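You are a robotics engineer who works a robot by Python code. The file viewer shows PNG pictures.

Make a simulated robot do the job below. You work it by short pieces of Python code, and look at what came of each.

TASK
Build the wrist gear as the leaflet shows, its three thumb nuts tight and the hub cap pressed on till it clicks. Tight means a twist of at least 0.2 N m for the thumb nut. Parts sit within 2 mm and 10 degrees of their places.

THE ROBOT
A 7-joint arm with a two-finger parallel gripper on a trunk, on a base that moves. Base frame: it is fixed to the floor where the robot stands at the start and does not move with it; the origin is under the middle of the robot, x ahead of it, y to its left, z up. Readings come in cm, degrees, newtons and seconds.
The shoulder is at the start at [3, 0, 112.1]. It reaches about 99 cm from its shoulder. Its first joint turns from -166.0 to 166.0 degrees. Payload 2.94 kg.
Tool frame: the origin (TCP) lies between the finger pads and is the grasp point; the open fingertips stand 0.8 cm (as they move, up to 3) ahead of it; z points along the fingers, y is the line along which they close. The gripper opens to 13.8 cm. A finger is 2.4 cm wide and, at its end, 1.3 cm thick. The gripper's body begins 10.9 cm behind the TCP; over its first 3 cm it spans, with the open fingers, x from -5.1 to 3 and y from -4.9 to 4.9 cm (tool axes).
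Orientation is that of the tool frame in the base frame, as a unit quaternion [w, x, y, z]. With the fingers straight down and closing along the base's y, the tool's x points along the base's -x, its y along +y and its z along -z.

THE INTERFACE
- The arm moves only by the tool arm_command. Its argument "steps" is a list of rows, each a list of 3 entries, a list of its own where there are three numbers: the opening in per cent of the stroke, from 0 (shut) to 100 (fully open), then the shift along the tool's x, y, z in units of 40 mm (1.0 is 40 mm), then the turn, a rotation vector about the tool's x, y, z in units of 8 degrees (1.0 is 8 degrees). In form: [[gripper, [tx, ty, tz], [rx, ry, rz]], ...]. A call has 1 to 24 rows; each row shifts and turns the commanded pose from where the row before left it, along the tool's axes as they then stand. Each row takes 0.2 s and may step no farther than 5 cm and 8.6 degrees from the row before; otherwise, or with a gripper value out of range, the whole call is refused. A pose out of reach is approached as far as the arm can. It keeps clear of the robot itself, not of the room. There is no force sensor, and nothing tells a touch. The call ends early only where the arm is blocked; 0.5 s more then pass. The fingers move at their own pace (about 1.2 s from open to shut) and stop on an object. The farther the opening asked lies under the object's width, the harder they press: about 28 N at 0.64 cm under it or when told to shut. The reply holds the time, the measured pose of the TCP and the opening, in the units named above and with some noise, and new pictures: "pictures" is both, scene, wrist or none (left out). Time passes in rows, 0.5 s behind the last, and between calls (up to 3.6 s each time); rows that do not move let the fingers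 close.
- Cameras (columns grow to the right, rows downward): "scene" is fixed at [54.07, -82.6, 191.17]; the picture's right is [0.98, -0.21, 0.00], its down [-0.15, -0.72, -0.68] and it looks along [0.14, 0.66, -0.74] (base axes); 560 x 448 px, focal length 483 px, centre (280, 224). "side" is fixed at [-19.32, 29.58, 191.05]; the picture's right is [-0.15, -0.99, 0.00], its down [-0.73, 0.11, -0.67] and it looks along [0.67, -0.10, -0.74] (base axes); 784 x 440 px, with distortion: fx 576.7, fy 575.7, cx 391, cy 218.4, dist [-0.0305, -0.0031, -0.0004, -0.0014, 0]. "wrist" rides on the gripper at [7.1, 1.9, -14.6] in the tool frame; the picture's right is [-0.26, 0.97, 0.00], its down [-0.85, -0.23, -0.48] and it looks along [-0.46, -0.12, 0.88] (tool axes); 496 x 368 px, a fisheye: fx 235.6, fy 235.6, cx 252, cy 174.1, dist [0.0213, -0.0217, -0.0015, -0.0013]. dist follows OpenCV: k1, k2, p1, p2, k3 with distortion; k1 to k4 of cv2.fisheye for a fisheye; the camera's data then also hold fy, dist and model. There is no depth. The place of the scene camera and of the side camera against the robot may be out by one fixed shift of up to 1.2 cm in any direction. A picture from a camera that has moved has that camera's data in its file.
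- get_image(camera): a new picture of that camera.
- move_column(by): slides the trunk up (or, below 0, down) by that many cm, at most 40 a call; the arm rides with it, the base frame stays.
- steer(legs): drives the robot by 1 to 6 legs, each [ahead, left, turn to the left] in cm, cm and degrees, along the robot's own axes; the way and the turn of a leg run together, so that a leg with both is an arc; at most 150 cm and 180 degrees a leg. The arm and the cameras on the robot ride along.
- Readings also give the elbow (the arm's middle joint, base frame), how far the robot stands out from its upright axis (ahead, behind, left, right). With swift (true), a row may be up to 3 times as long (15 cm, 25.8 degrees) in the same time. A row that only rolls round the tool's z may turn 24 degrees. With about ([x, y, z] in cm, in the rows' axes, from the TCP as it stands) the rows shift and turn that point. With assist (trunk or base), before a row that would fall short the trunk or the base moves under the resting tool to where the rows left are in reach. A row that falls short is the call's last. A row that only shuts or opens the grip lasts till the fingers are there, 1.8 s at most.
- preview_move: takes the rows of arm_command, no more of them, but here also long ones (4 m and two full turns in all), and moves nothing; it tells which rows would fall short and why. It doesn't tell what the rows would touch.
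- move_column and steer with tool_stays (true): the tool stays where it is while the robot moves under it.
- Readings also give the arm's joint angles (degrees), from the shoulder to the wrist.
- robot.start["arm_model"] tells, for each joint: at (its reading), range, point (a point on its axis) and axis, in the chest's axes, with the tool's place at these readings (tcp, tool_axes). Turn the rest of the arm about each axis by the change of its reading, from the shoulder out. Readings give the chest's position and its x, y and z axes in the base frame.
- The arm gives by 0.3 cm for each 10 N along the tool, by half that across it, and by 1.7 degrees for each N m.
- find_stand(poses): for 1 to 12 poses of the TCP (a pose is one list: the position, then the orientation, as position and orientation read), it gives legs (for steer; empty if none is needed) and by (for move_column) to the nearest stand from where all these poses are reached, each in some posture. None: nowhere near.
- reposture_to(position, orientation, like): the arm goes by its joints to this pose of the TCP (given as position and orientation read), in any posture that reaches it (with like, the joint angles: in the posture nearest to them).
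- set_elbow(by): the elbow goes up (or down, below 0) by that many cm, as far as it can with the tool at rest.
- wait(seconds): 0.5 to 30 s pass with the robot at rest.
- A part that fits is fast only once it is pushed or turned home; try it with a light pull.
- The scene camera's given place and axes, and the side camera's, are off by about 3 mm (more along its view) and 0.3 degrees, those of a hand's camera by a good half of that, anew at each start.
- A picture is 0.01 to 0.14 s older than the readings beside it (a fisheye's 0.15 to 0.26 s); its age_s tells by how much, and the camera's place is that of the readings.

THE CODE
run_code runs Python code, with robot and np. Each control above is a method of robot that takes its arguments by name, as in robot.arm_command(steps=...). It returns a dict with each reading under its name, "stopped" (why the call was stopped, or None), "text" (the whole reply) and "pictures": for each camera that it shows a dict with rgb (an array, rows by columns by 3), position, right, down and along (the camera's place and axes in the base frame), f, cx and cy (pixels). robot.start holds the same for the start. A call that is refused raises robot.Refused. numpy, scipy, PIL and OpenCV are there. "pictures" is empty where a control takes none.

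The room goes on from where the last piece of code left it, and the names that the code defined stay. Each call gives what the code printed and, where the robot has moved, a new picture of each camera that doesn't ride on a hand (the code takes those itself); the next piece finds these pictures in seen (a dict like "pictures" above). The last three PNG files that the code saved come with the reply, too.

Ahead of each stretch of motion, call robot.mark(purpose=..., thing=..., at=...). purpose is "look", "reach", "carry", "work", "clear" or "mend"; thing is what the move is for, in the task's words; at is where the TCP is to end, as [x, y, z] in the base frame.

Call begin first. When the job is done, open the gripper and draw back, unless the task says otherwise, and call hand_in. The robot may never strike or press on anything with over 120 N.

Request:
begin()

```text
The code runs in /workdir/runs/start0.
time_s: 0.0
position: [23.27, -25.5, 115.08]
orientation: [0.001, 0.0, 1.0, 0.0]
gripper_width: 13.81
joint angles: [10.7, -11.5, -35.4, 114.1, -6.8, 75.4, -43.8]
elbow: [-1.56, -1.16, 147.98]
trunk travel left (down, up): [-34.1, 11.3]
robot x, y, heading: [0.07, -0.1, 0.1]
stands out: [28.3, 28.3, 28.3, 34.7]
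chest position: [0.01, -0.09, 112.2]
chest axes: [[1.0, 0.0, 0.0], [0.0, 1.0, 0.0], [0.0, 0.0, 1.0]]
at 0 s; pictures: scene, side
```

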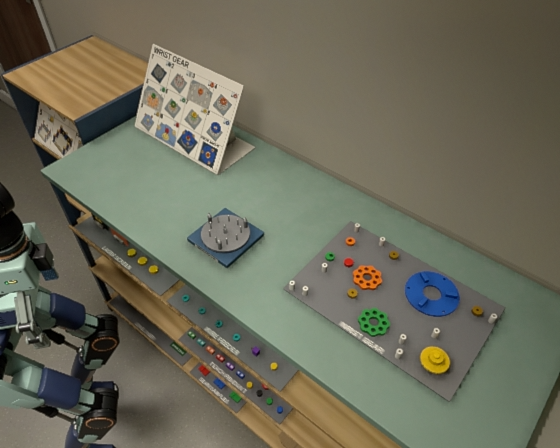

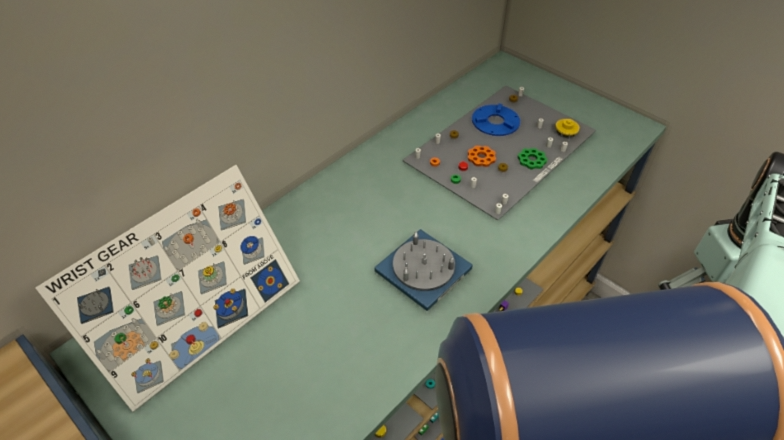

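```python
from PIL import Image
import cv2, json
print(robot.start.keys())
print(robot.start['arm_model'])
for k,v in robot.start['pictures'].items(): print(k,{a:b for a,b in v.items() if a!='rgb'})
print(robot.start['text'])
def crop(rgb,box,s,name):
    im=Image.fromarray(rgb).crop(box); im=im.resize((int(im.width*s),int(im.height*s)),Image.LANCZOS); im.save(name)
P0=robot.start['pictures']
crop(P0['side']['rgb'],(30,155,310,420),4.5,'a.png')
crop(P0['side']['rgb'],(390,70,610,230),6,'b.png')
crop(P0['scene']['rgb'],(275,210,515,410),5,'c.png')
```

```text
dict_keys(['stopped', 'text', 'time_s', 'position', 'orientation', 'gripper_width', 'joint angles', 'elbow', 'trunk travel left (down, up)', 'robot x, y, heading', 'stands out', 'chest position', 'chest axes', 'pictures', 'arm_model'])
{'at': [10.68, -11.48, -35.37, 114.09, -6.8, 75.37, -43.8], 'range': [[-164.0, 164.0], [-84.0, 118.0], [-147.0, 147.0], [2.0, 147.0], [-164.0, 164.0], [-115.0, 115.0], [-172.0, 172.0]], 'point': [[3.0, 0.0, -14.0], [3.0, 0.0, 0.0], [0.89, 0.4, 10.58], [-1.72, -1.13, 35.83], [6.44, -9.51, 36.3], [23.07, -25.45, 30.31], [23.08, -25.45, 23.31]], 'axis': [[0.0, 0.0, -1.0], [0.1853, 0.9827, 0.0], [-0.1956, 0.0369, 0.98], [0.7086, 0.6962, 0.1152], [0.6988, -0.6696, -0.2518], [0.692, 0.7219, 0.0006], [0.0011, -0.0001, -1.0]], 'slides': [False, False, False, False, False, False, False], 'tcp': [23.1, -25.45, 3.11], 'tool_axes': [[-1.0, -0.0002, -0.0011], [-0.0002, 1.0, -0.0001], [0.0011, -0.0001, -1.0]]}
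scene {'position': array([ 54.07, -82.6 , 191.17]), 'right': array([ 0.9787, -0.2055,  0.    ]), 'down': array([-0.1511, -0.7195, -0.6779]), 'along': array([ 0.1393,  0.6634, -0.7352]), 'f': 483.0, 'cx': 280.0, 'cy': 224.0, 'age_s': 0.092}
wrist {'position': array([ 16.02, -23.38, 129.78]), 'right': array([0.2606, 0.9654, 0.0012]), 'down': array([ 0.8488, -0.2297,  0.4762]), 'along': array([ 0.46  , -0.123 , -0.8794]), 'f': 235.6, 'cx': 252.0, 'cy': 174.1, 'fy': 235.6, 'dist': array([ 0.0213, -0.0217, -0.0015, -0.0013]), 'model': 'fisheye', 'age_s': 0.196}
side {'position': array([-19.32,  29.58, 191.05]), 'right': array([-0.1457, -0.9893,  0.    ]), 'down': array([-0.7307,  0.1076, -0.6742]), 'along': array([ 0.667 , -0.0982, -0.7386]), 'f': 576.7, 'cx': 391.0, 'cy': 218.4, 'fy': 575.7, 'dist': array([-0.0305, -0.0031, -0.0004, -0.0014,  0.    ]), 'model': 'radial', 'age_s': 0.116}
time_s: 0.0
position: [23.27, -25.5, 115.08]
orientation: [0.001, 0.0, 1.0, 0.0]
gripper_width: 13.81
joint angles: [10.7, -11.5, -35.4, 114.1, -6.8, 75.4, -43.8]
elbow: [-1.56, -1.16, 147.98]
trunk travel left (down, up): [-34.1, 11.3]
robot x, y, heading: [0.07, -0.1, 0.1]
stands out: [28.3, 28.3, 28.3, 34.7]
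chest position: [0.01, -0.09, 112.2]
chest axes: [[1.0, 0.0, 0.0], [0.0, 1.0, 0.0], [0.0, 0.0, 1.0]]
at 0 s; pictures: a.png, b.png, c.png
```

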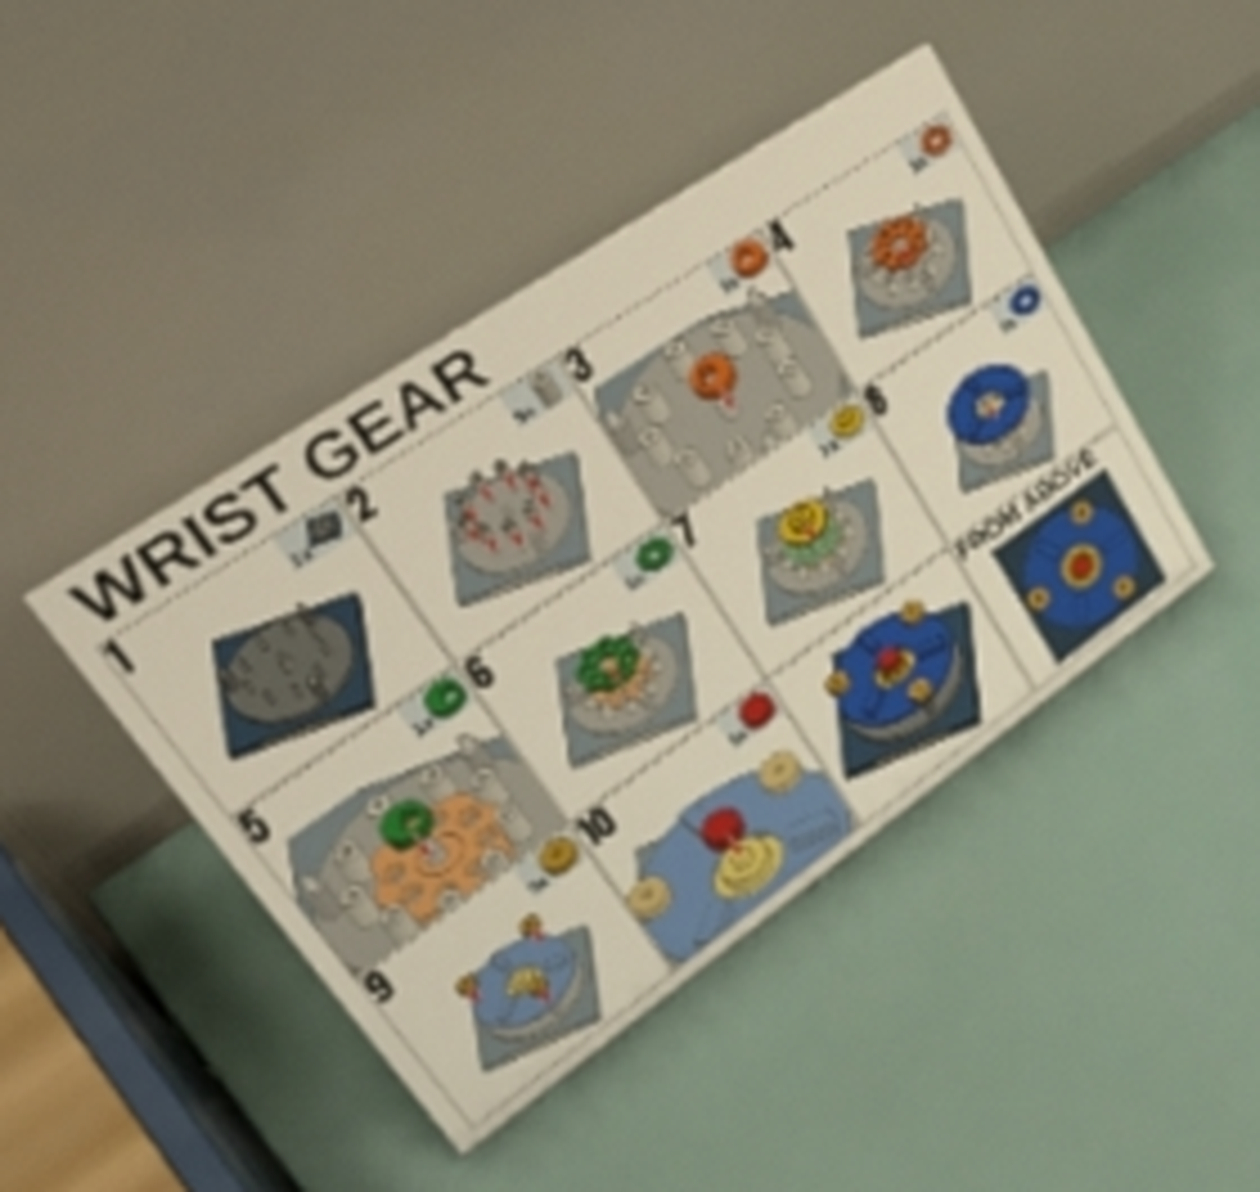

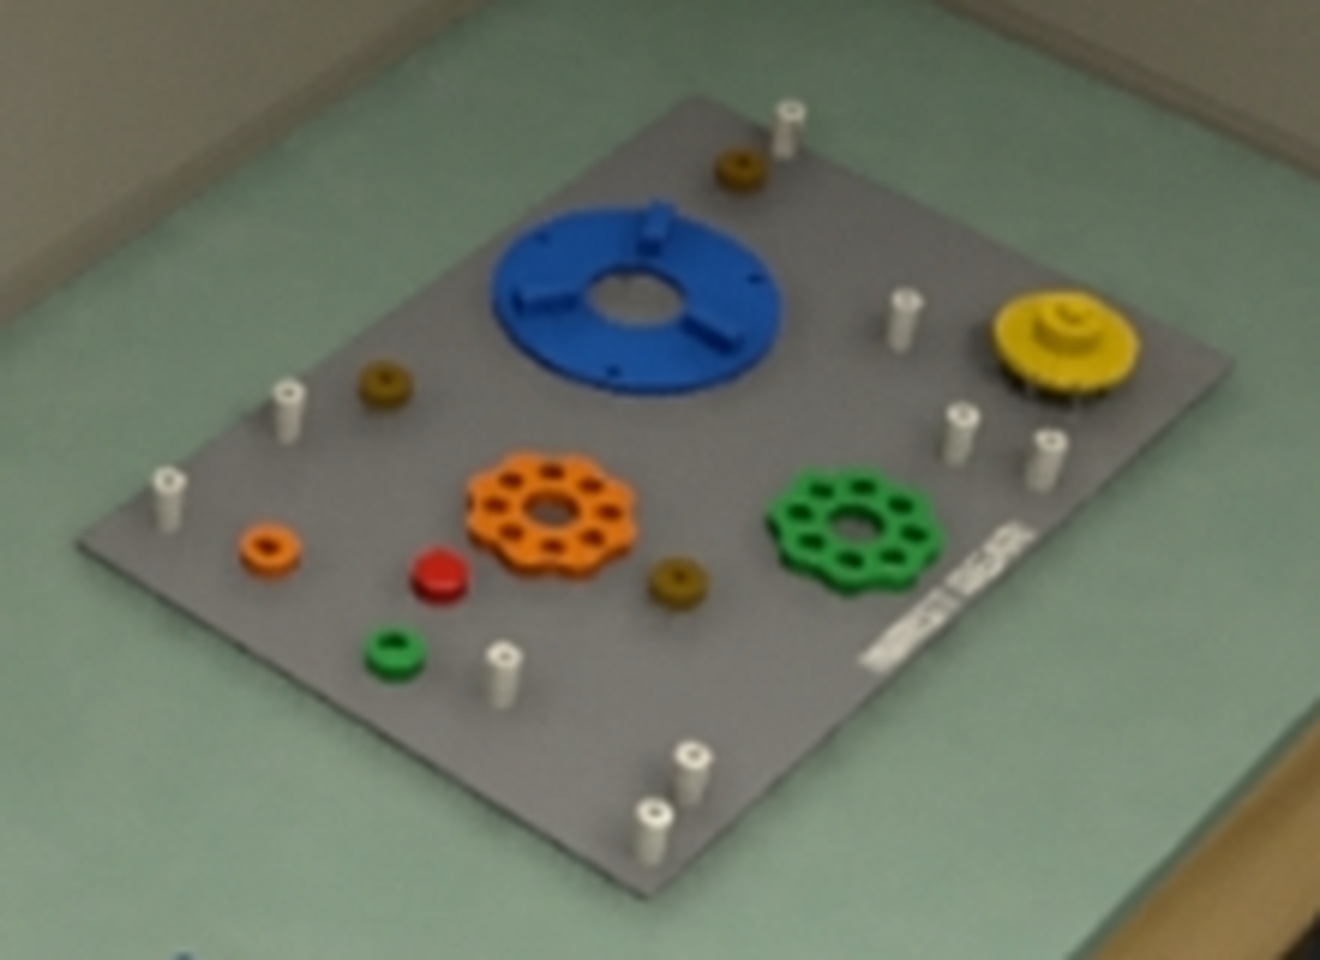

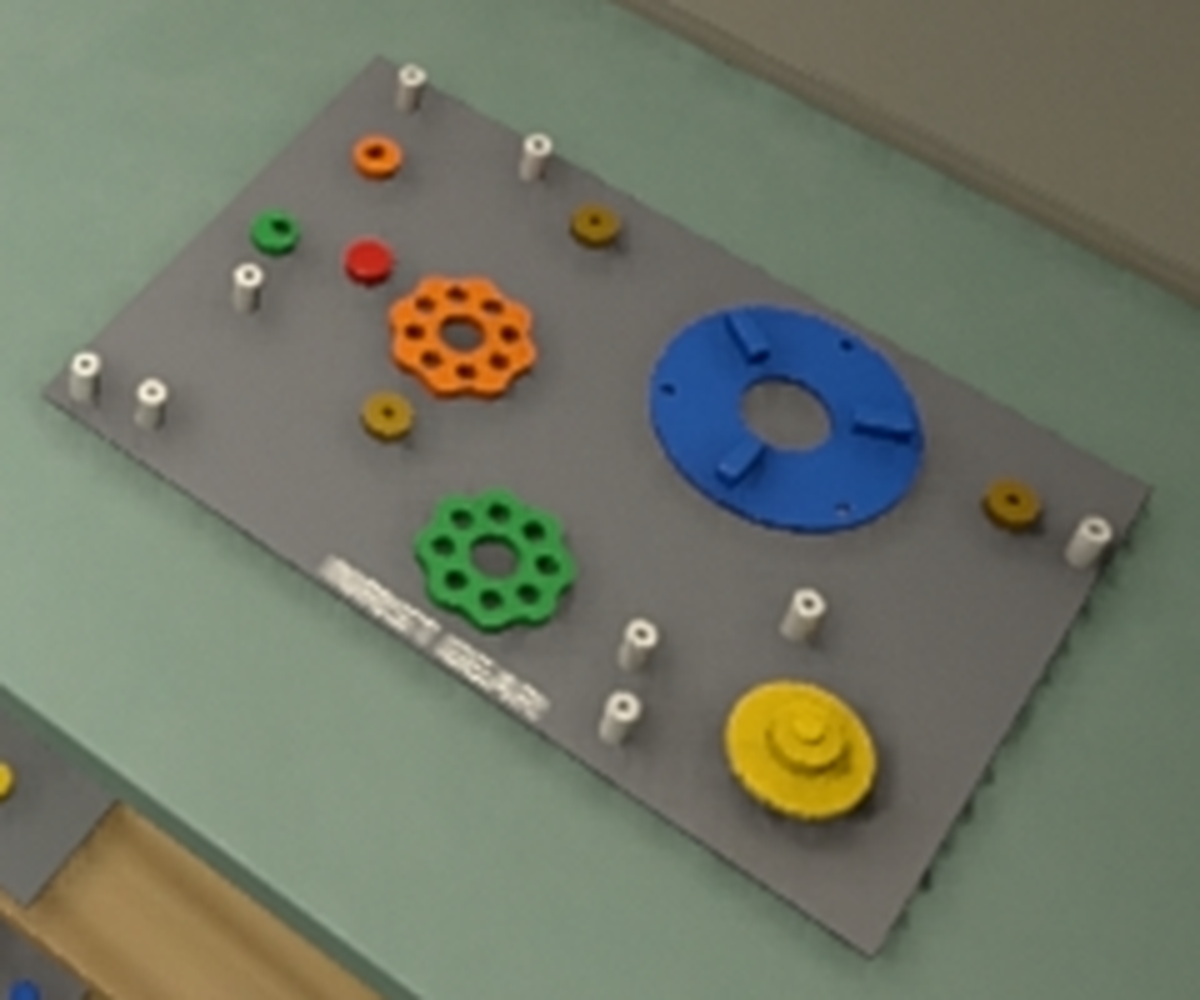

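```python
def avg(cam,n=8):
    ims=[];
    for i in range(n):
        r=robot.get_image(camera=cam); p=r['pictures'][cam]; ims.append(p['rgb'].astype(np.float32))
    p=dict(p); p['rgbf']=np.mean(ims,0); p['rgb']=np.clip(p['rgbf']+.5,0,255).astype(np.uint8); p['std']=np.std(ims,0).mean()
    return p
import time
t=time.time()
S0=avg('side',12); C0=avg('scene',12); W0=avg('wrist',4)
print(time.time()-t,S0['std'],C0['std'],W0['std'])
crop(S0['rgb'],(365,215,485,320),10,'a.png')
crop(C0['rgb'],(175,195,275,280),12,'b.png')
crop(W0['rgb'],(0,0,496,368),2.5,'c.png')
```

```text
16.48680543899536 0.71639 0.72011495 2.6282086
at 0 s; pictures: a.png, b.png, c.png
```

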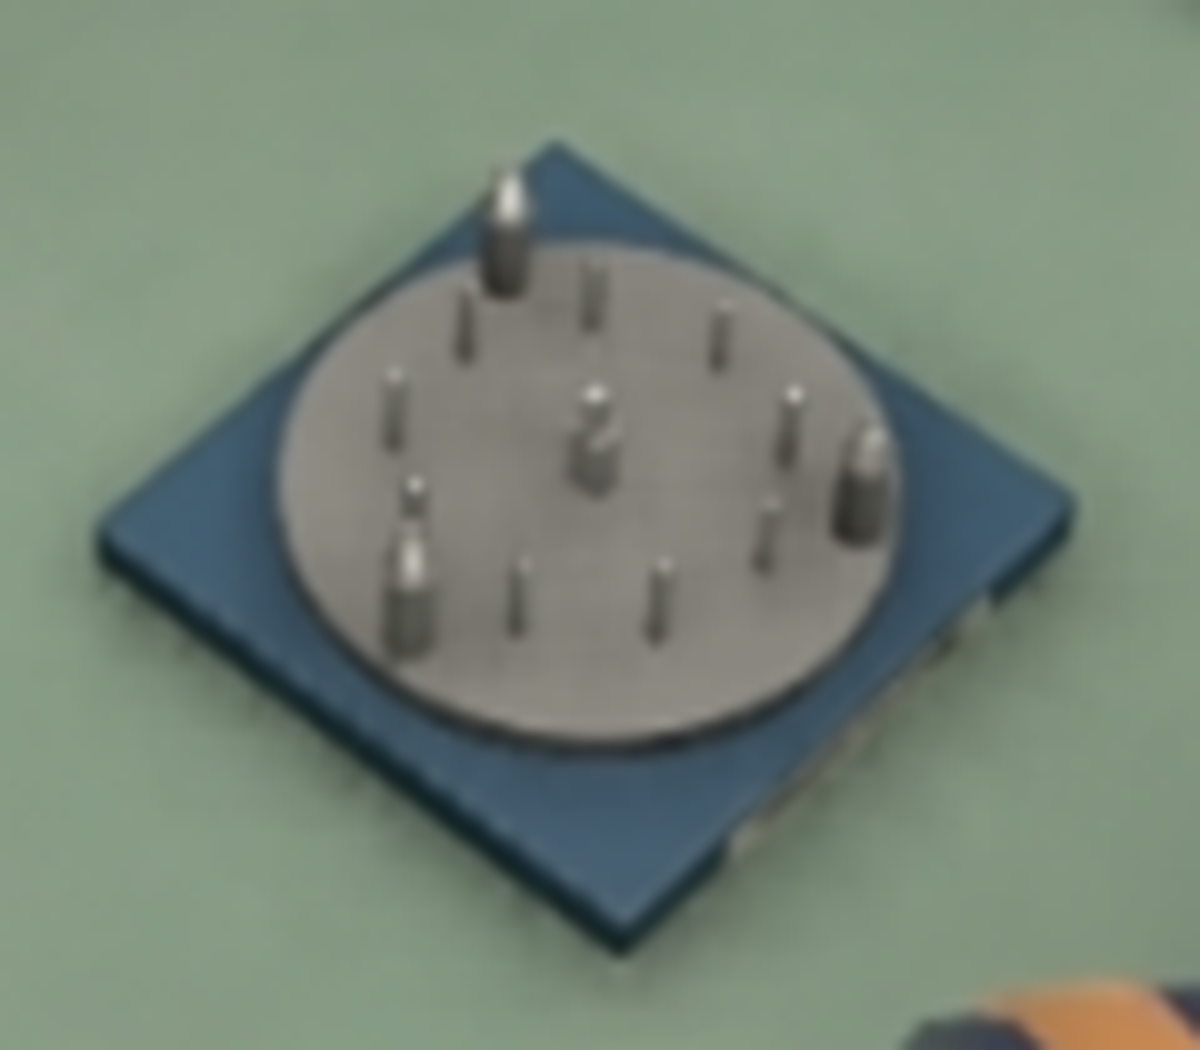

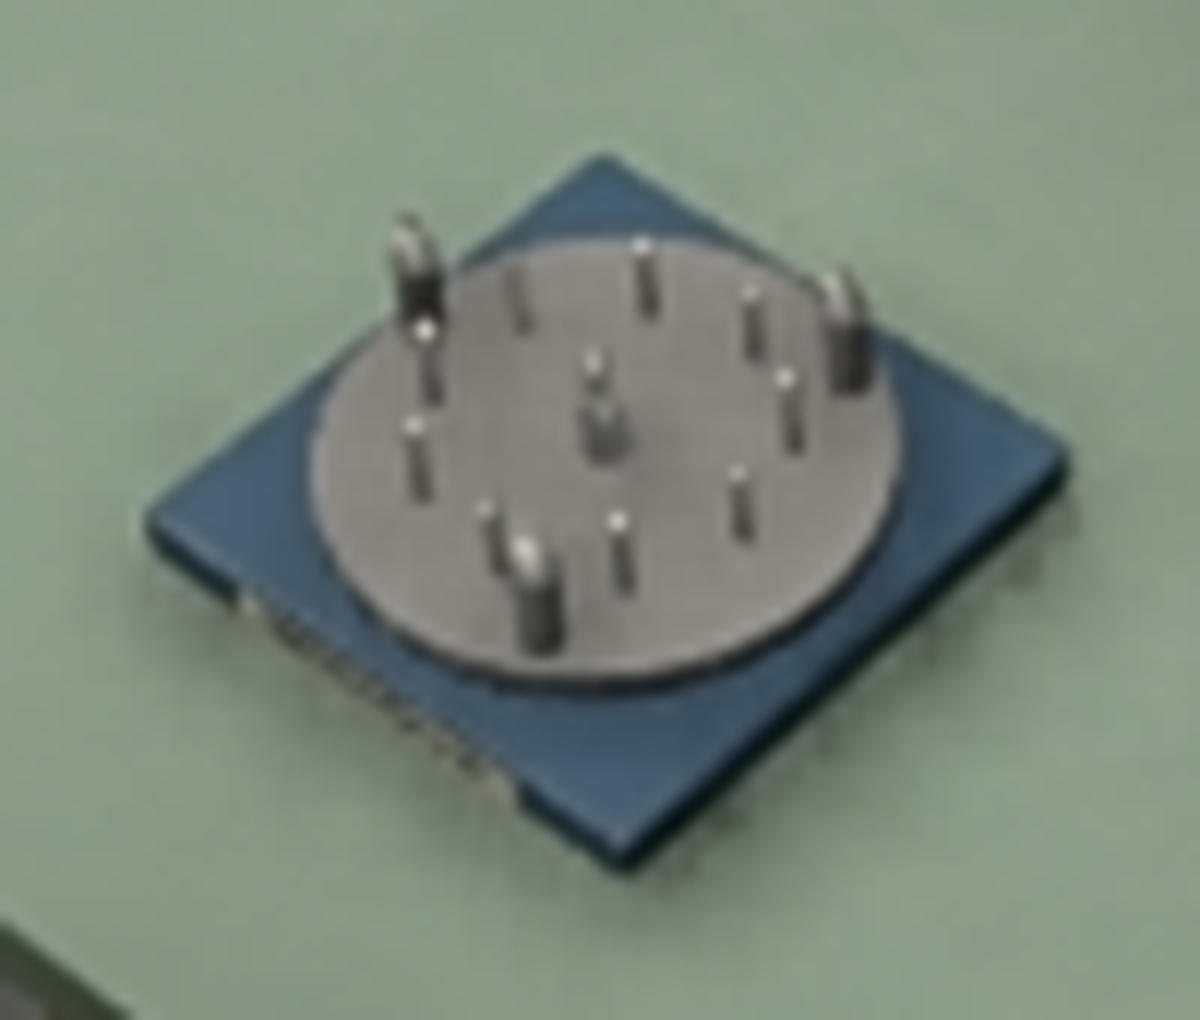

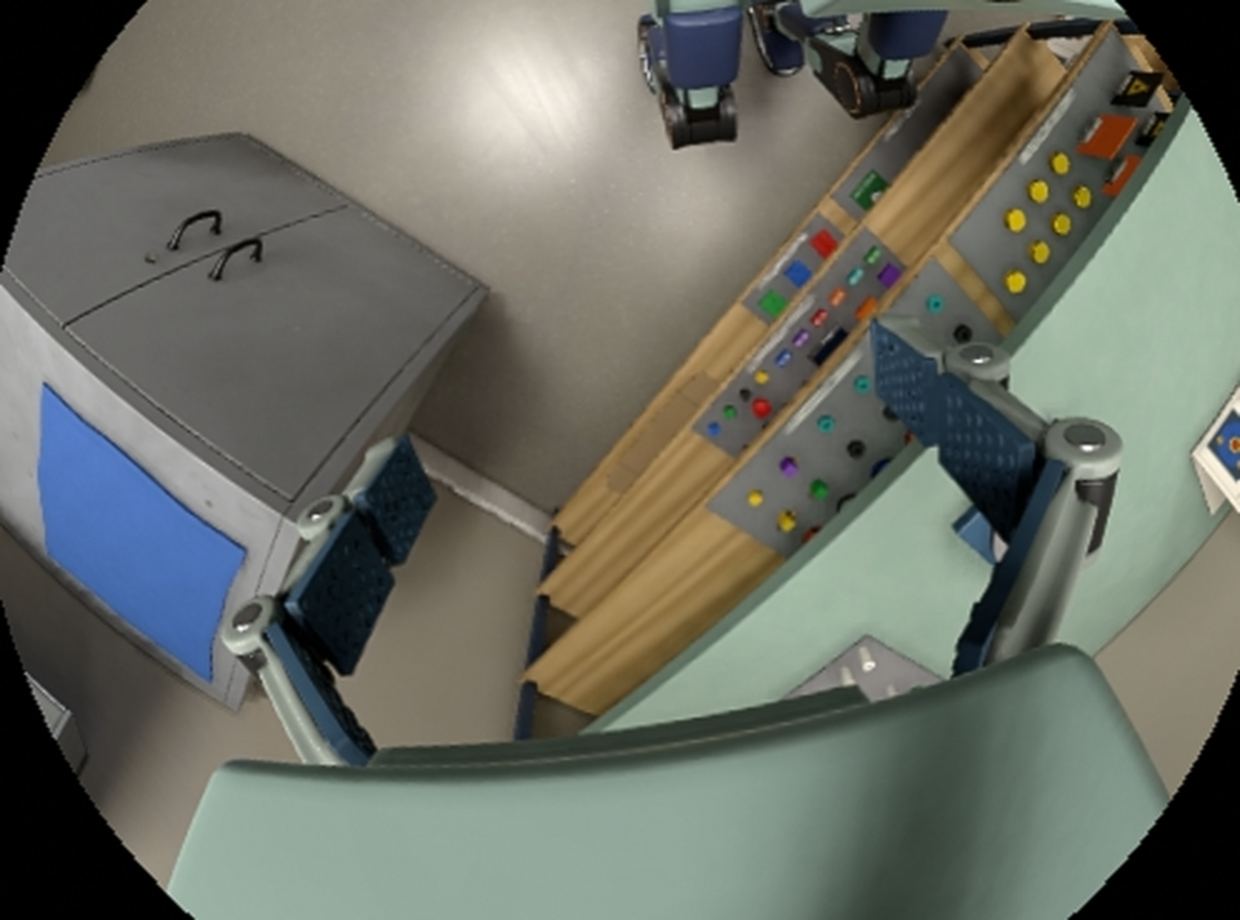

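```python
from scipy.spatial.transform import Rotation as Rot
from scipy.optimize import least_squares
np.set_printoptions(precision=2,suppress=True,linewidth=160)
def camR(p):
    R=np.array([p['right'],p['down'],p['along']],float)
    u,s,vt=np.linalg.svd(R); return u@vt
def proj(p,X):
    X=np.atleast_2d(np.array(X,float)); c=(X-p['position'])@camR(p).T
    fx=p['f']; fy=p.get('fy',fx); m=p.get('model')
    if m=='fisheye':
        r=np.hypot(c[:,0],c[:,1]); th=np.arctan2(r,c[:,2]); k=p['dist']
        td=th*(1+k[0]*th**2+k[1]*th**4+k[2]*th**6+k[3]*th**8)
        x=c[:,0]/np.maximum(r,1e-9)*td; y=c[:,1]/np.maximum(r,1e-9)*td
    else:
        x=c[:,0]/c[:,2]; y=c[:,1]/c[:,2]
        if m=='radial':
            k1,k2,p1,p2,k3=p['dist']; r2=x*x+y*y; g=1+k1*r2+k2*r2**2+k3*r2**3
            x,y=x*g+2*p1*x*y+p2*(r2+2*x*x), y*g+p1*(r2+2*y*y)+2*p2*x*y
    return np.stack([fx*x+p['cx'],fy*y+p['cy']],1)
def ray(p,uv):
    uv=np.atleast_2d(np.array(uv,float)); fx=p['f']; fy=p.get('fy',fx); m=p.get('model')
    x=(uv[:,0]-p['cx'])/fx; y=(uv[:,1]-p['cy'])/fy
    if m=='fisheye':
        td=np.hypot(x,y); th=td.copy(); k=p['dist']
        for i in range(20):
            f=th*(1+k[0]*th**2+k[1]*th**4+k[2]*th**6+k[3]*th**8)-td
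            df=1+3*k[0]*th**2+5*k[1]*th**4+7*k[2]*th**6+9*k[3]*th**8
            th=th-f/df
        s=np.sin(th)/np.maximum(td,1e-9); d=np.stack([x*s,y*s,np.cos(th)],1)
    else:
        if m=='radial':
            k1,k2,p1,p2,k3=p['dist']; x0,y0=x.copy(),y.copy()
            for i in range(20):
                r2=x*x+y*y; g=1+k1*r2+k2*r2**2+k3*r2**3
                x,y=(x0-2*p1*x*y-p2*(r2+2*x*x))/g,(y0-p1*(r2+2*y*y)-2*p2*x*y)/g
        d=np.stack([x,y,np.ones_like(x)],1); d/=np.linalg.norm(d,axis=1)[:,None]
    return d@camR(p)
def onz(p,uv,z):
    d=ray(p,uv); o=np.array(p['position']); t=(z-o[2])/d[:,2]; return o+d*t[:,None]
def tri(obs):
    A=np.zeros((3,3)); b=np.zeros(3)
    for p,uv in obs:
        d=ray(p,uv)[0]; M=np.eye(3)-np.outer(d,d); A+=M; b+=M@p['position']
    X=np.linalg.solve(A,b); return X,[float(np.linalg.norm(proj(p,X)[0]-uv)) for p,uv in obs]
# crop coords -> pixel (pixel centres at integer coordinates)
def cp(box,s,xy): return np.array([box[0]+xy[0]/s-.5,box[1]+xy[1]/s-.5])
bs=((365,215),10); bc=((175,195),12)
pairs={'cornerFarR':((555,143),(1068,452)),'cornerNearR':((1075,497),(622,853)),'cornerNearL':((622,930),(148,515)),'cornerFarL':((97,528),(603,152)),
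'shaft':((596,392),(593,360)),'studA':((511,180),(833,275)),'studB':((873,430),(520,540)),'studC':((413,535),(400,225))}
for k,(a,b) in pairs.items(): print(k,*tri([(S0,cp(*bs,a)),(C0,cp(*bc,b))]))
ts=((390,70),6); tc=((275,210),5)
pairs={'m1':((78,542),(380,57)),'m2':((697,92),(1150,487)),'m3':((1235,362),(875,955)),'m4':((648,895),(43,393)),
'r1':((169,480),(412,75)),'r2':((289,392),(538,145)),'r3':((504,656),(248,274)),'r4':((654,812),(86,363)),'r5':((693,755),(152,390)),'r6':((963,415),(641,631)),'r7':((1051,441),(623,705)),'r8':((906,300),(808,601)),'r9':((791,111),(1095,529)),
'ocam':((270,545),(378,154)),'gcam':((395,648),(275,229)),'cap':((440,569),(369,257)),'n1':((386,379),(595,221)),'n2':((679,577),(388,412)),'n3':((742,164),(1013,500)),'odisc':((551,508),(462,333)),'gdisc':((855,522),(494,556)),'cover':((636,296),(787,413)),'hub':((1071,312),(809,727))}
T0={}
for k,(a,b) in pairs.items():
    T0[k],e=tri([(S0,cp(*ts,a)),(C0,cp(*tc,b))]); print(k,T0[k],np.array(e))
```

```text
cornerFarR [68.9   9.23 87.71] [2.771978080881386, 2.2932966860076514]
cornerNearR [56.85 -0.55 87.56] [2.838074120446081, 2.369119785454043]
cornerNearL [47.07 11.8  87.47] [2.479069455566954, 1.8500115599563283]
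cornerFarL [59.22 21.51 87.66] [2.419692822734052, 1.8017898377384711]
shaft [57.96 10.49 92.  ] [2.7709513217550916, 2.1760186204415746]
studA [63.77 11.4  92.66] [2.5923577831248563, 2.0740352970975353]
studB [55.63  4.82 92.54] [2.7760955034941057, 2.2310754950227465]
studC [54.07 15.18 92.67] [3.150960050973868, 2.3688097186553483]
m1 [95.1   9.29 86.55] [2.11 1.91]
m2 [124.19 -27.8   87.06] [1.97 2.41]
m3 [ 99.93 -47.41  86.67] [1.5  1.96]
m4 [ 70.44 -10.35  86.62] [2.35 2.19]
r1 [95.43  5.15 89.36] [2.31 2.15]
r2 [100.69  -1.37  89.34] [2.26 2.22]
r3 [82.33 -6.92 89.33] [2.18 2.08]
r4 [ 72.59 -10.8   89.26] [2.24 2.11]
r5 [ 75.48 -13.23  89.35] [2.07 2.  ]
r6 [ 94.79 -31.5   89.42] [1.82 2.1 ]
r7 [ 92.56 -34.92  89.35] [1.8  2.12]
r8 [103.23 -31.6   89.43] [1.87 2.22]
r9 [118.69 -30.73  89.44] [1.9  2.35]
ocam [92.3   1.1  87.75] [2.3  2.16]
gcam [85.09 -2.96 87.7 ] [2.27 2.13]
cap [89.55 -6.   87.85] [2.33 2.26]
n1 [102.36  -6.38  88.19] [2.18 2.22]
n2 [ 87.33 -16.19  88.12] [2.1  2.15]
n3 [116.33 -27.69  88.19] [2.  2.4]
odisc [ 92.87 -11.89  87.8 ] [2.27 2.31]
gdisc [ 90.  -25.2  87.8] [2.28 2.49]
cover [107.84 -19.99  87.35] [1.98 2.21]
hub [ 99.94 -38.28  90.6 ] [1.7  2.09]
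at 0 s; pictures: none, as the robot has not moved
```

```python
crop(C0['rgb'],(125,35,265,180),8,'a.png')
ls=((30,155),4.5)
Ls=[cp(*ls,x) for x in [(24,597),(928,42),(1215,567),(463,1155)]]
Lc=[(152.5,43.5),(242.5,85),(218,171.5),(135,124.5)]
LC=np.array([tri([(S0,a),(C0,np.array(b))])[0] for a,b in zip(Ls,Lc)]); print(LC, np.linalg.norm(LC[1]-LC[0]),np.linalg.norm(LC[2]-LC[1]))
H=cv2.getPerspectiveTransform(np.float32(Ls),np.float32([(0,0),(1500,0),(1500,1180),(0,1180)]))
im=cv2.warpPerspective(S0['rgbf'],H,(1500,1180),flags=cv2.INTER_LANCZOS4)
im=im+1.2*(im-cv2.GaussianBlur(im,(0,0),6))
Image.fromarray(np.clip(im*1.15,0,255).astype(np.uint8)).save('b.png')
print(onz(C0,[(42,171),(310,447)],86.4), onz(S0,[(665,124),(503,52),(365,439)],86.4))
```

```text
[[ 44.16  80.08 112.33]
 [ 70.11  47.65 112.45]
 [ 58.92  38.54  86.97]
 [ 32.69  70.87  86.85]] 41.53266008733039 29.28436235781317
[[  2.33  51.16  86.4 ]
 [ 67.1  -50.77  86.4 ]] [[100.49 -69.02  86.4 ]
 [144.63 -32.59  86.4 ]
 [ 21.79  28.3   86.4 ]]
at 0 s; pictures: a.png, b.png
```

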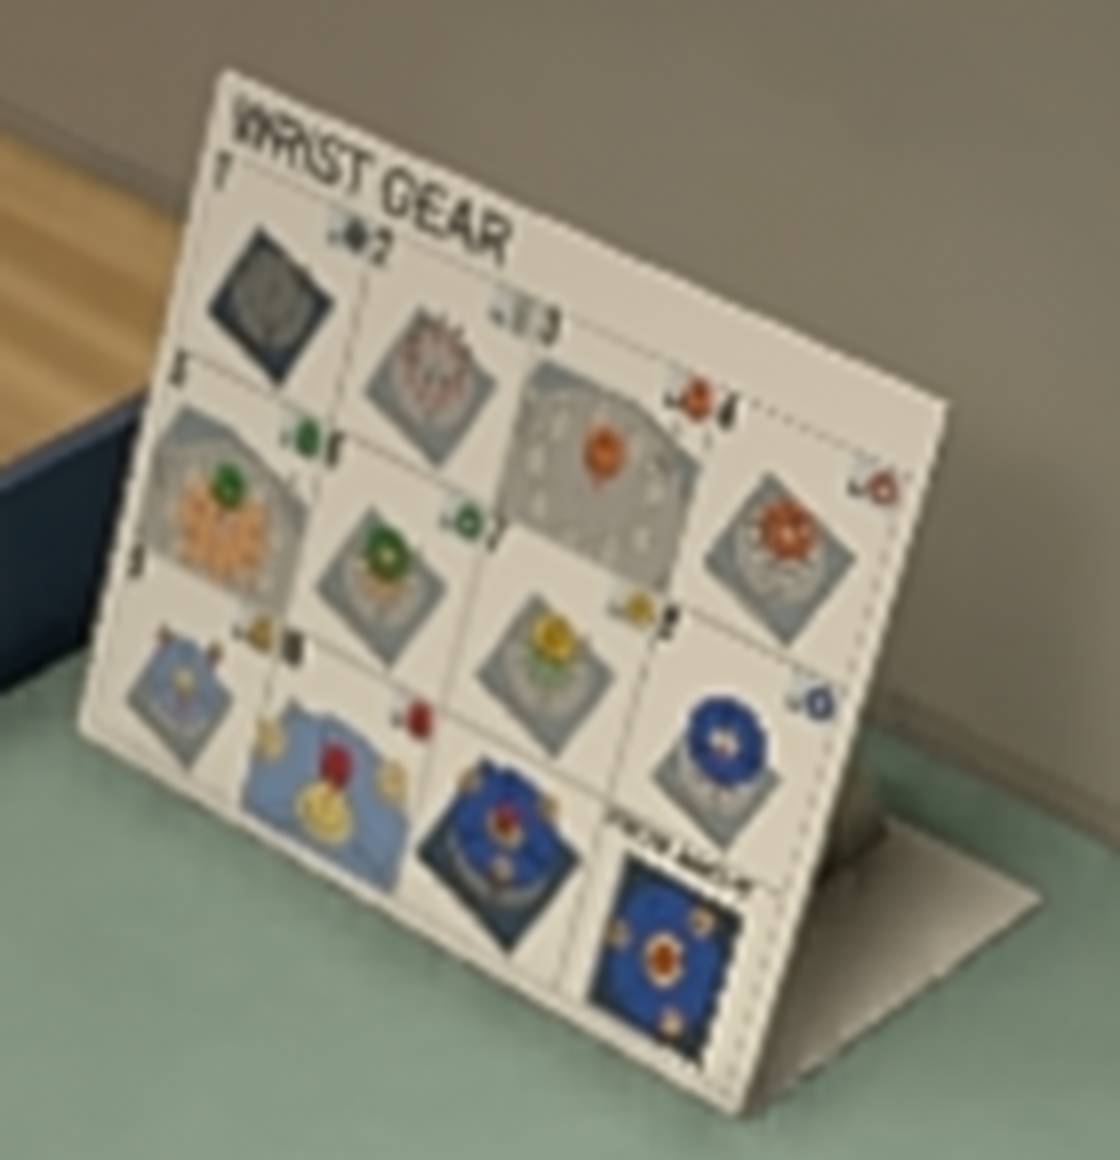

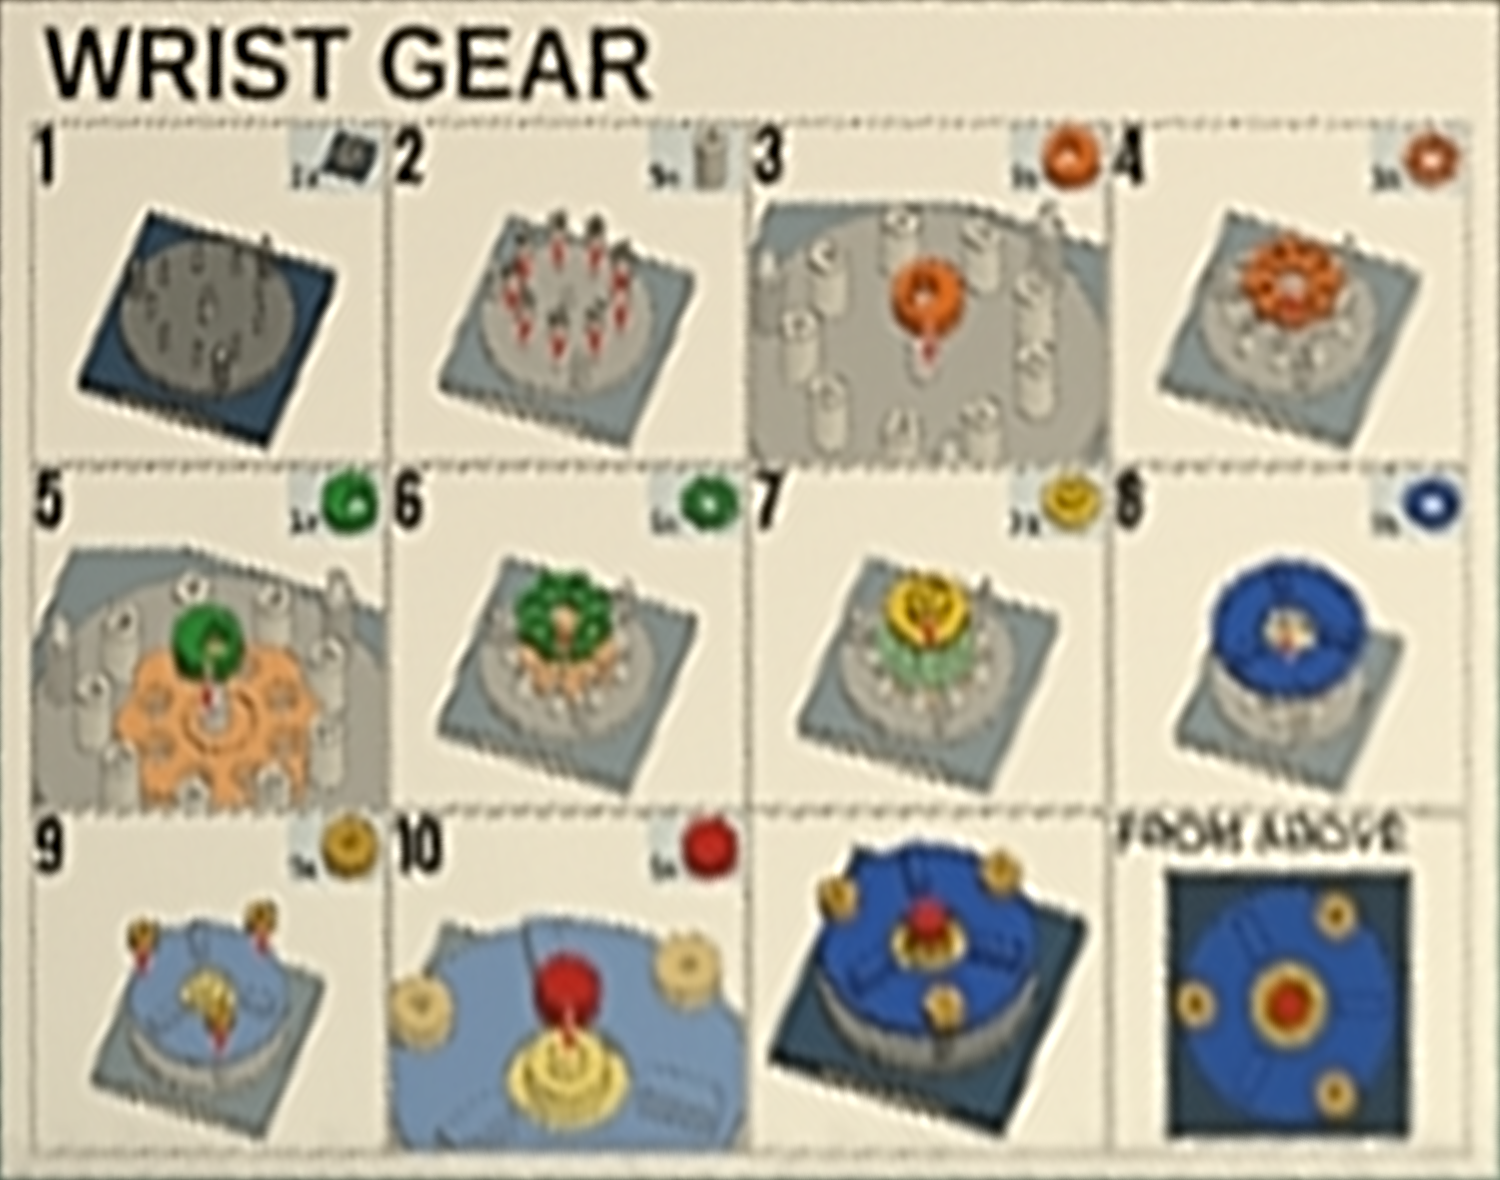

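```python
crop(C0['rgb'],(0,150,330,448),3.8,'a.png')
rs=[robot.get_image(camera='wrist') for i in range(8)]
for r in rs: print(r['position'],r['orientation'],r['pictures']['wrist']['position'],r['joint angles'],r['robot x, y, heading'],r['gripper_width'],r['time_s'])
def quat(R):
    q=Rot.from_matrix(R).as_quat(); return [float(q[3]),float(q[0]),float(q[1]),float(q[2])]
def mat(q): return Rot.from_quat([q[1],q[2],q[3],q[0]]).as_matrix()
RD=np.diag([-1.,1,-1])
def Rz(a): return Rot.from_euler('z',a,degrees=True).as_matrix()
def Ry(a): return Rot.from_euler('y',a,degrees=True).as_matrix()
def down(yaw,lean=0): return Rz(yaw)@Ry(-lean)@RD
print(down(0,20)[:,2])
poses=[[*map(float,T0[k][:2]),88.5]+quat(down(39)) for k in ['r1','r2','r9','r4','n3','cover','hub']]+[[58,10.5,90]+quat(down(39))]
try:
    r=robot.find_stand(poses=poses); print(r['text'])
except Exception as e: print(e)
```

```text
Traceback (most recent call last):
  File "code5", line 4, in <module>
    for r in rs: print(r['position'],r['orientation'],r['pictures']['wrist']['position'],r['joint angles'],r['robot x, y, heading'],r['gripper_width'],r['time_s'])
                       ~^^^^^^^^^^^^
KeyError: 'position'
at 0 s; pictures: a.png
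```

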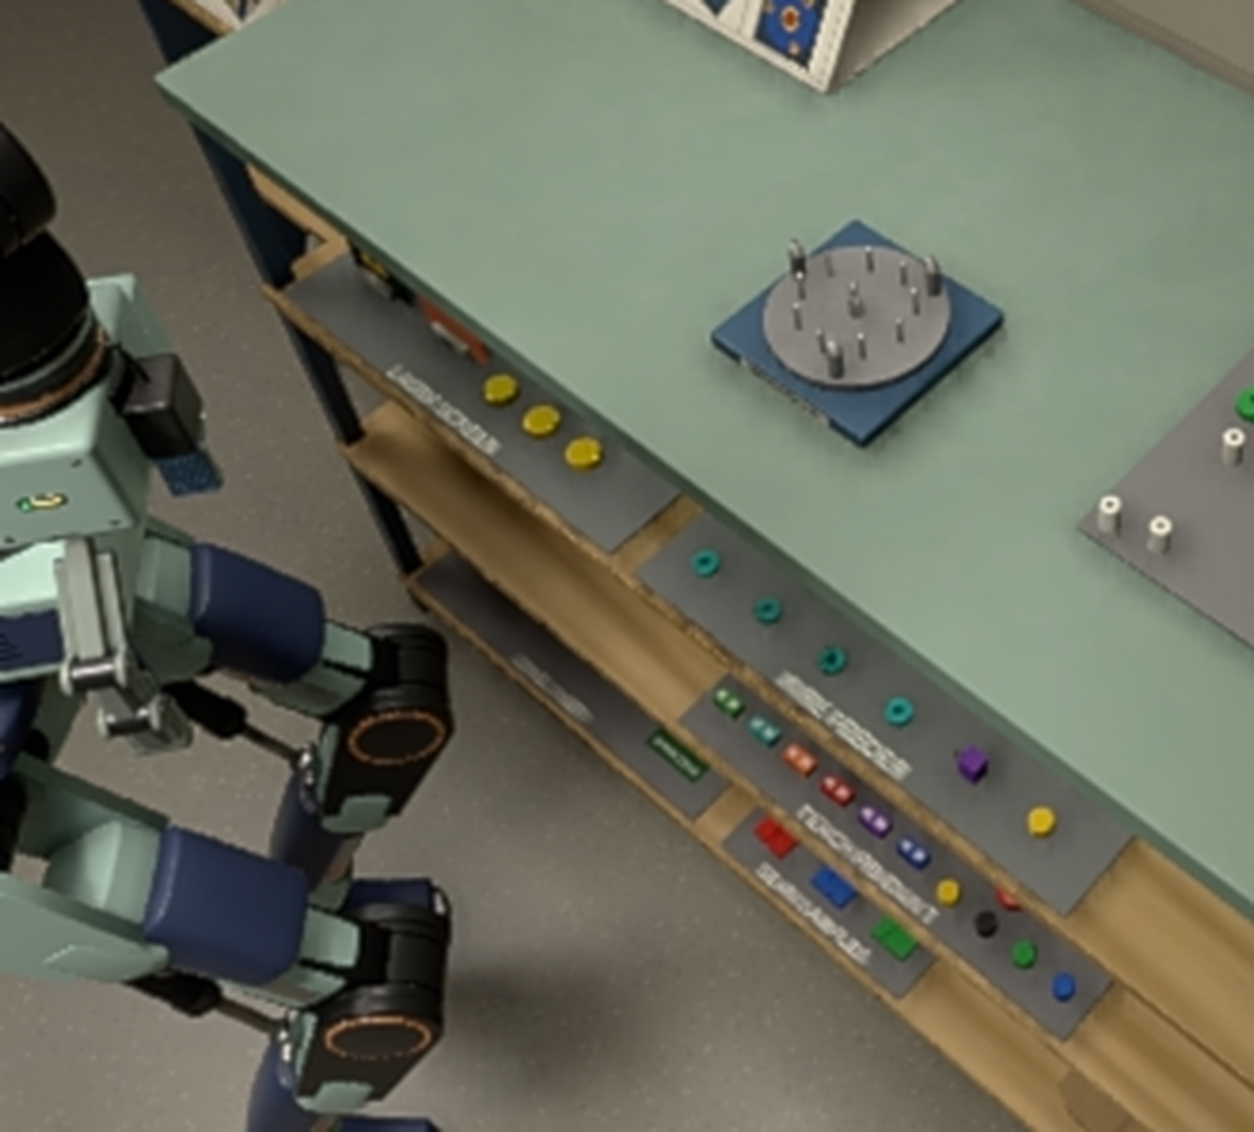

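```python
print(rs[0].keys(), rs[0]['text'])
np.set_printoptions(precision=4,suppress=True,linewidth=160)
for r in rs: p=r['pictures']['wrist']; print(p['position'],p['right'],p['along'])
np.set_printoptions(precision=2,suppress=True,linewidth=160)
def quat(R):
    q=Rot.from_matrix(R).as_quat(); return [float(q[3]),float(q[0]),float(q[1]),float(q[2])]
def mat(q): return Rot.from_quat([q[1],q[2],q[3],q[0]]).as_matrix()
RD=np.diag([-1.,1,-1])
def Rz(a): return Rot.from_euler('z',a,degrees=True).as_matrix()
def Ry(a): return Rot.from_euler('y',a,degrees=True).as_matrix()
def down(yaw,lean=0): return Rz(yaw)@Ry(-lean)@RD
print(down(0,20)[:,2])
poses=[[*map(float,T0[k][:2]),88.5]+quat(down(39)) for k in ['r1','r2','r9','r4','n3','cover','hub']]+[[58,10.5,90]+quat(down(39))]
for ps in (poses,poses[:1],poses[:2]+poses[-1:],poses[2:]):
  try:
    r=robot.find_stand(poses=ps); print(r['text'])
  except Exception as e: print(e)
print(tri([(C0,cp((0,150),3.8,(972,762))),(W0,cp((0,0),2.5,(789,466)))]))
print(tri([(C0,cp((0,150),3.8,(1066,912))),(W0,cp((0,0),2.5,(708,508)))]))
print(tri([(C0,cp((0,150),3.8,(1062,1037))),(W0,cp((0,0),2.5,(692,432)))]))
```

```text
dict_keys(['stopped', 'text', 'taken', 'pictures']) taken
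[ 16.02 -23.38 129.78] [0.2606 0.9654 0.0012] [ 0.46   -0.123  -0.8794]
[ 16.02 -23.38 129.78] [0.2606 0.9654 0.0012] [ 0.46   -0.123  -0.8794]
[ 16.02 -23.38 129.78] [0.2606 0.9654 0.0012] [ 0.46   -0.123  -0.8794]
[ 16.02 -23.38 129.78] [0.2606 0.9654 0.0012] [ 0.46   -0.123  -0.8794]
[ 16.02 -23.38 129.78] [0.2606 0.9654 0.0012] [ 0.46   -0.123  -0.8794]
[ 16.02 -23.38 129.78] [0.2606 0.9654 0.0012] [ 0.46   -0.123  -0.8794]
[ 16.02 -23.38 129.78] [0.2606 0.9654 0.0012] [ 0.46   -0.123  -0.8794]
[ 16.02 -23.38 129.78] [0.2606 0.9654 0.0012] [ 0.46   -0.123  -0.8794]
[ 0.34  0.   -0.94]
legs: None
by: None
legs: None
by: None
legs: None
by: None
legs: None
by: None
(array([ 61.31, -13.39,  62.04]), [1.3208051183102731, 1.0815725663712172])
(array([ 66.2 , -25.79,  60.39]), [1.8721309633417949, 1.379879818482338])
(array([ 65.9 , -26.1 ,  37.19]), [2.2160311563645476, 1.4697252348363061])
at 0 s; pictures: scene, side
```

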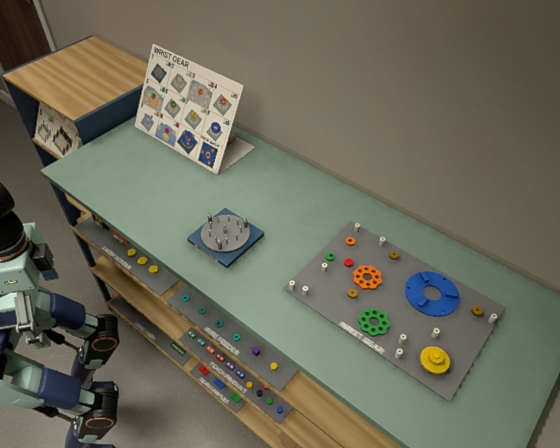

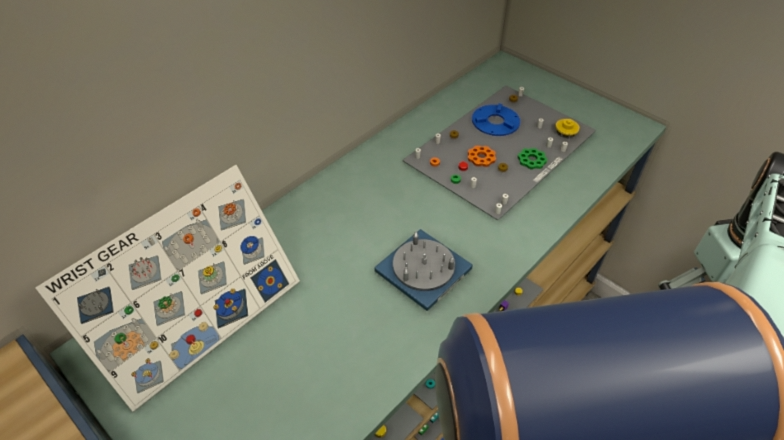

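```python
AM=robot.start['arm_model']
Q0=np.array(AM['at']); JP=np.array(AM['point']); JA=np.array(AM['axis']); JA/=np.linalg.norm(JA,axis=1)[:,None]; JR=np.array(AM['range'])
TCP0=np.array(AM['tcp']); TA0=np.array(AM['tool_axes']).T
def fk(q,full=False):
    R=np.eye(3); t=np.zeros(3); pts=[]
    for i in range(7):
        pts.append(R@JP[i]+t)
        Ri=Rot.from_rotvec(JA[i]*np.radians(q[i]-Q0[i])).as_matrix(); ti=JP[i]-Ri@JP[i]
        t=R@ti+t; R=R@Ri
    return (R@TCP0+t, R@TA0, pts) if full else (R@TCP0+t, R@TA0)
for q in ([0]*7,[0,90,0,2,0,90,0]):
    p,R,pts=fk(q,True); print(p,R,np.array(pts))
for k in ['r1','r9','cover','r4','ocam','n1']:
  for lean in (0,15,30):
    r=robot.find_stand(poses=[[*map(float,T0[k][:2]),88.5]+quat(down(39,lean))]); print(k,lean,r['text'].replace('\n',' '))
r=robot.find_stand(poses=[[58,10.5,90]+quat(down(39,0))]); print(r['text'])
```

```text
[ 3.    0.   98.19] [[ 1.  0. -0.]
 [-0.  1.  0.]
 [ 0. -0.  1.]] [[  3.     0.   -14.  ]
 [  3.     0.     0.  ]
 [  3.     0.    10.8 ]
 [  6.43  -0.    35.99]
 [  3.    -0.    47.19]
 [  3.    -0.    70.99]
 [  3.    -0.    77.99]]
[ 73.14   0.   -28.41] [[-1.   -0.   -0.03]
 [-0.    1.    0.  ]
 [ 0.03  0.   -1.  ]] [[  3.     0.   -14.  ]
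 [  3.     0.     0.  ]
 [ 13.8    0.    -0.  ]
 [ 38.99  -0.    -3.43]
 [ 50.3    0.    -0.4 ]
 [ 74.09  -0.    -1.22]
 [ 73.85   0.    -8.22]]
r1 0 legs: None by: None
r1 15 legs: [[30.0, -30.0, 0.0]] by: 0.0
r1 30 legs: [[30.0, -30.0, 0.0]] by: 0.0
r9 0 legs: None by: None
r9 15 legs: None by: None
r9 30 legs: None by: None
cover 0 legs: None by: None
cover 15 legs: None by: None
cover 30 legs: [[30.0, -30.0, 0.0]] by: 0.0
r4 0 legs: [[15.0, -15.0, 0.0]] by: 0.0
r4 15 legs: [[7.5, -7.5, 0.0]] by: 0.0
r4 30 legs: [[7.5, -7.5, 0.0]] by: 0.0
ocam 0 legs: [[30.0, -30.0, 0.0]] by: 0.0
ocam 15 legs: [[30.0, -30.0, 0.0]] by: 0.0
ocam 30 legs: [[22.5, -22.5, 0.0]] by: 0.0
n1 0 legs: None by: None
n1 15 legs: [[30.0, -30.0, 0.0]] by: 0.0
n1 30 legs: [[30.0, -30.0, 0.0]] by: 0.0
legs: []
by: 0.0
at 0 s; pictures: scene, side
```

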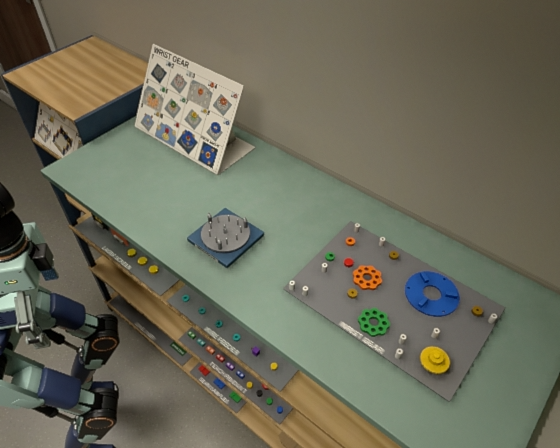

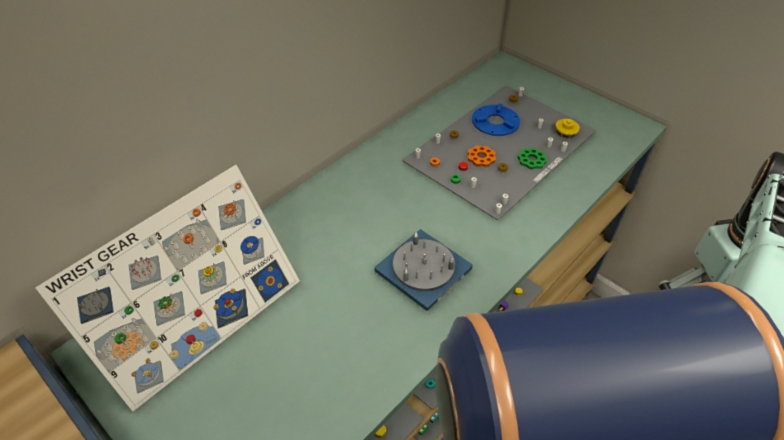

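```python
NV=np.array([np.cos(np.radians(38.9)),np.sin(np.radians(38.9))]); UV=np.array([NV[1],-NV[0]])
def un(P): P=np.atleast_2d(P); return np.stack([P[:,:2]@UV,P[:,:2]@NV],1)
w=lambda xy: cp((0,0),2.5,xy)
print('cabinet',un(onz(W0,[w((487,290)),w((243,132))],0)))
print('wall foot',un(onz(W0,[w((412,432)),w((553,528))],0)))
print('edge',un(onz(W0,[w((597,735)),w((790,570)),w((925,450)),w((1015,350)),w((1150,160))],86.4)))
print('edge2',un(onz(C0,[(42,171),cp((0,150),3.8,(700,475)),cp((0,150),3.8,(1250,895))],86.4)))
print('mat corner',un(onz(W0,[w((866,636))],86.6)),un(T0['m4']))
for k in T0: print(k,un(T0[k])[0], np.linalg.norm(un(T0[k])[0]-[70,6]).round(1))
```

```text
cabinet [[ 73.57  -9.84]
 [ 72.44 -85.58]]
wall foot [[117.52  -7.86]
 [121.13  38.61]]
edge [[85.7  34.05]
 [50.19 33.41]
 [32.44 34.43]
 [19.8  34.38]
 [-5.26 33.71]]
edge2 [[-38.35  33.93]
 [ 28.75  34.32]
 [ 76.86  33.66]]
mat corner [[52.38 48.62]] [[52.29 48.32]]
m1 [52.49 79.85] 75.9
m2 [99.63 79.19] 79.0
m3 [99.65 47.99] 51.4
m4 [52.29 48.32] 45.9
r1 [55.92 77.5 ] 72.9
r2 [64.3 77.5] 71.7
r3 [57.09 59.73] 55.3
r4 [53.98 49.71] 46.6
r5 [57.7  50.43] 46.1
r6 [84.04 53.99] 50.0
r7 [85.3  50.11] 46.7
r8 [89.41 60.5 ] 57.9
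r9 [98.45 73.07] 72.9
ocam [57.11 72.52] 67.8
gcam [55.74 64.36] 60.1
cap [60.9  65.92] 60.6
n1 [69.24 75.66] 69.7
n2 [67.44 57.79] 51.9
n3 [94.6  73.14] 71.5
odisc [67.57 64.8 ] 58.9
gdisc [76.13 54.21] 48.6
cover [83.27 71.37] 66.7
hub [92.55 53.74] 52.8
at 0 s; pictures: none, as the robot has not moved
```

```python
W0=avg('wrist',10)
im=np.clip(255*(W0['rgbf']/255)**0.75,0,255).astype(np.uint8)
crop(im,(40,80,240,300),5.5,'a.png')
def xy_un(u,n): return u*UV+n*NV
import PIL.ImageDraw as D
img=Image.open('a.png'); d=D.Draw(img)
for z in range(0,101,10):
    q=(proj(W0,[*xy_un(73.57,-9.84),z])[0]+.5-[40,80])*5.5; d.ellipse([q[0]-3,q[1]-3,q[0]+3,q[1]+3],fill='red'); d.text((q[0]+5,q[1]),str(z),fill='red')
img.save('a.png')
```

```text
at 0 s; pictures: a.png
```

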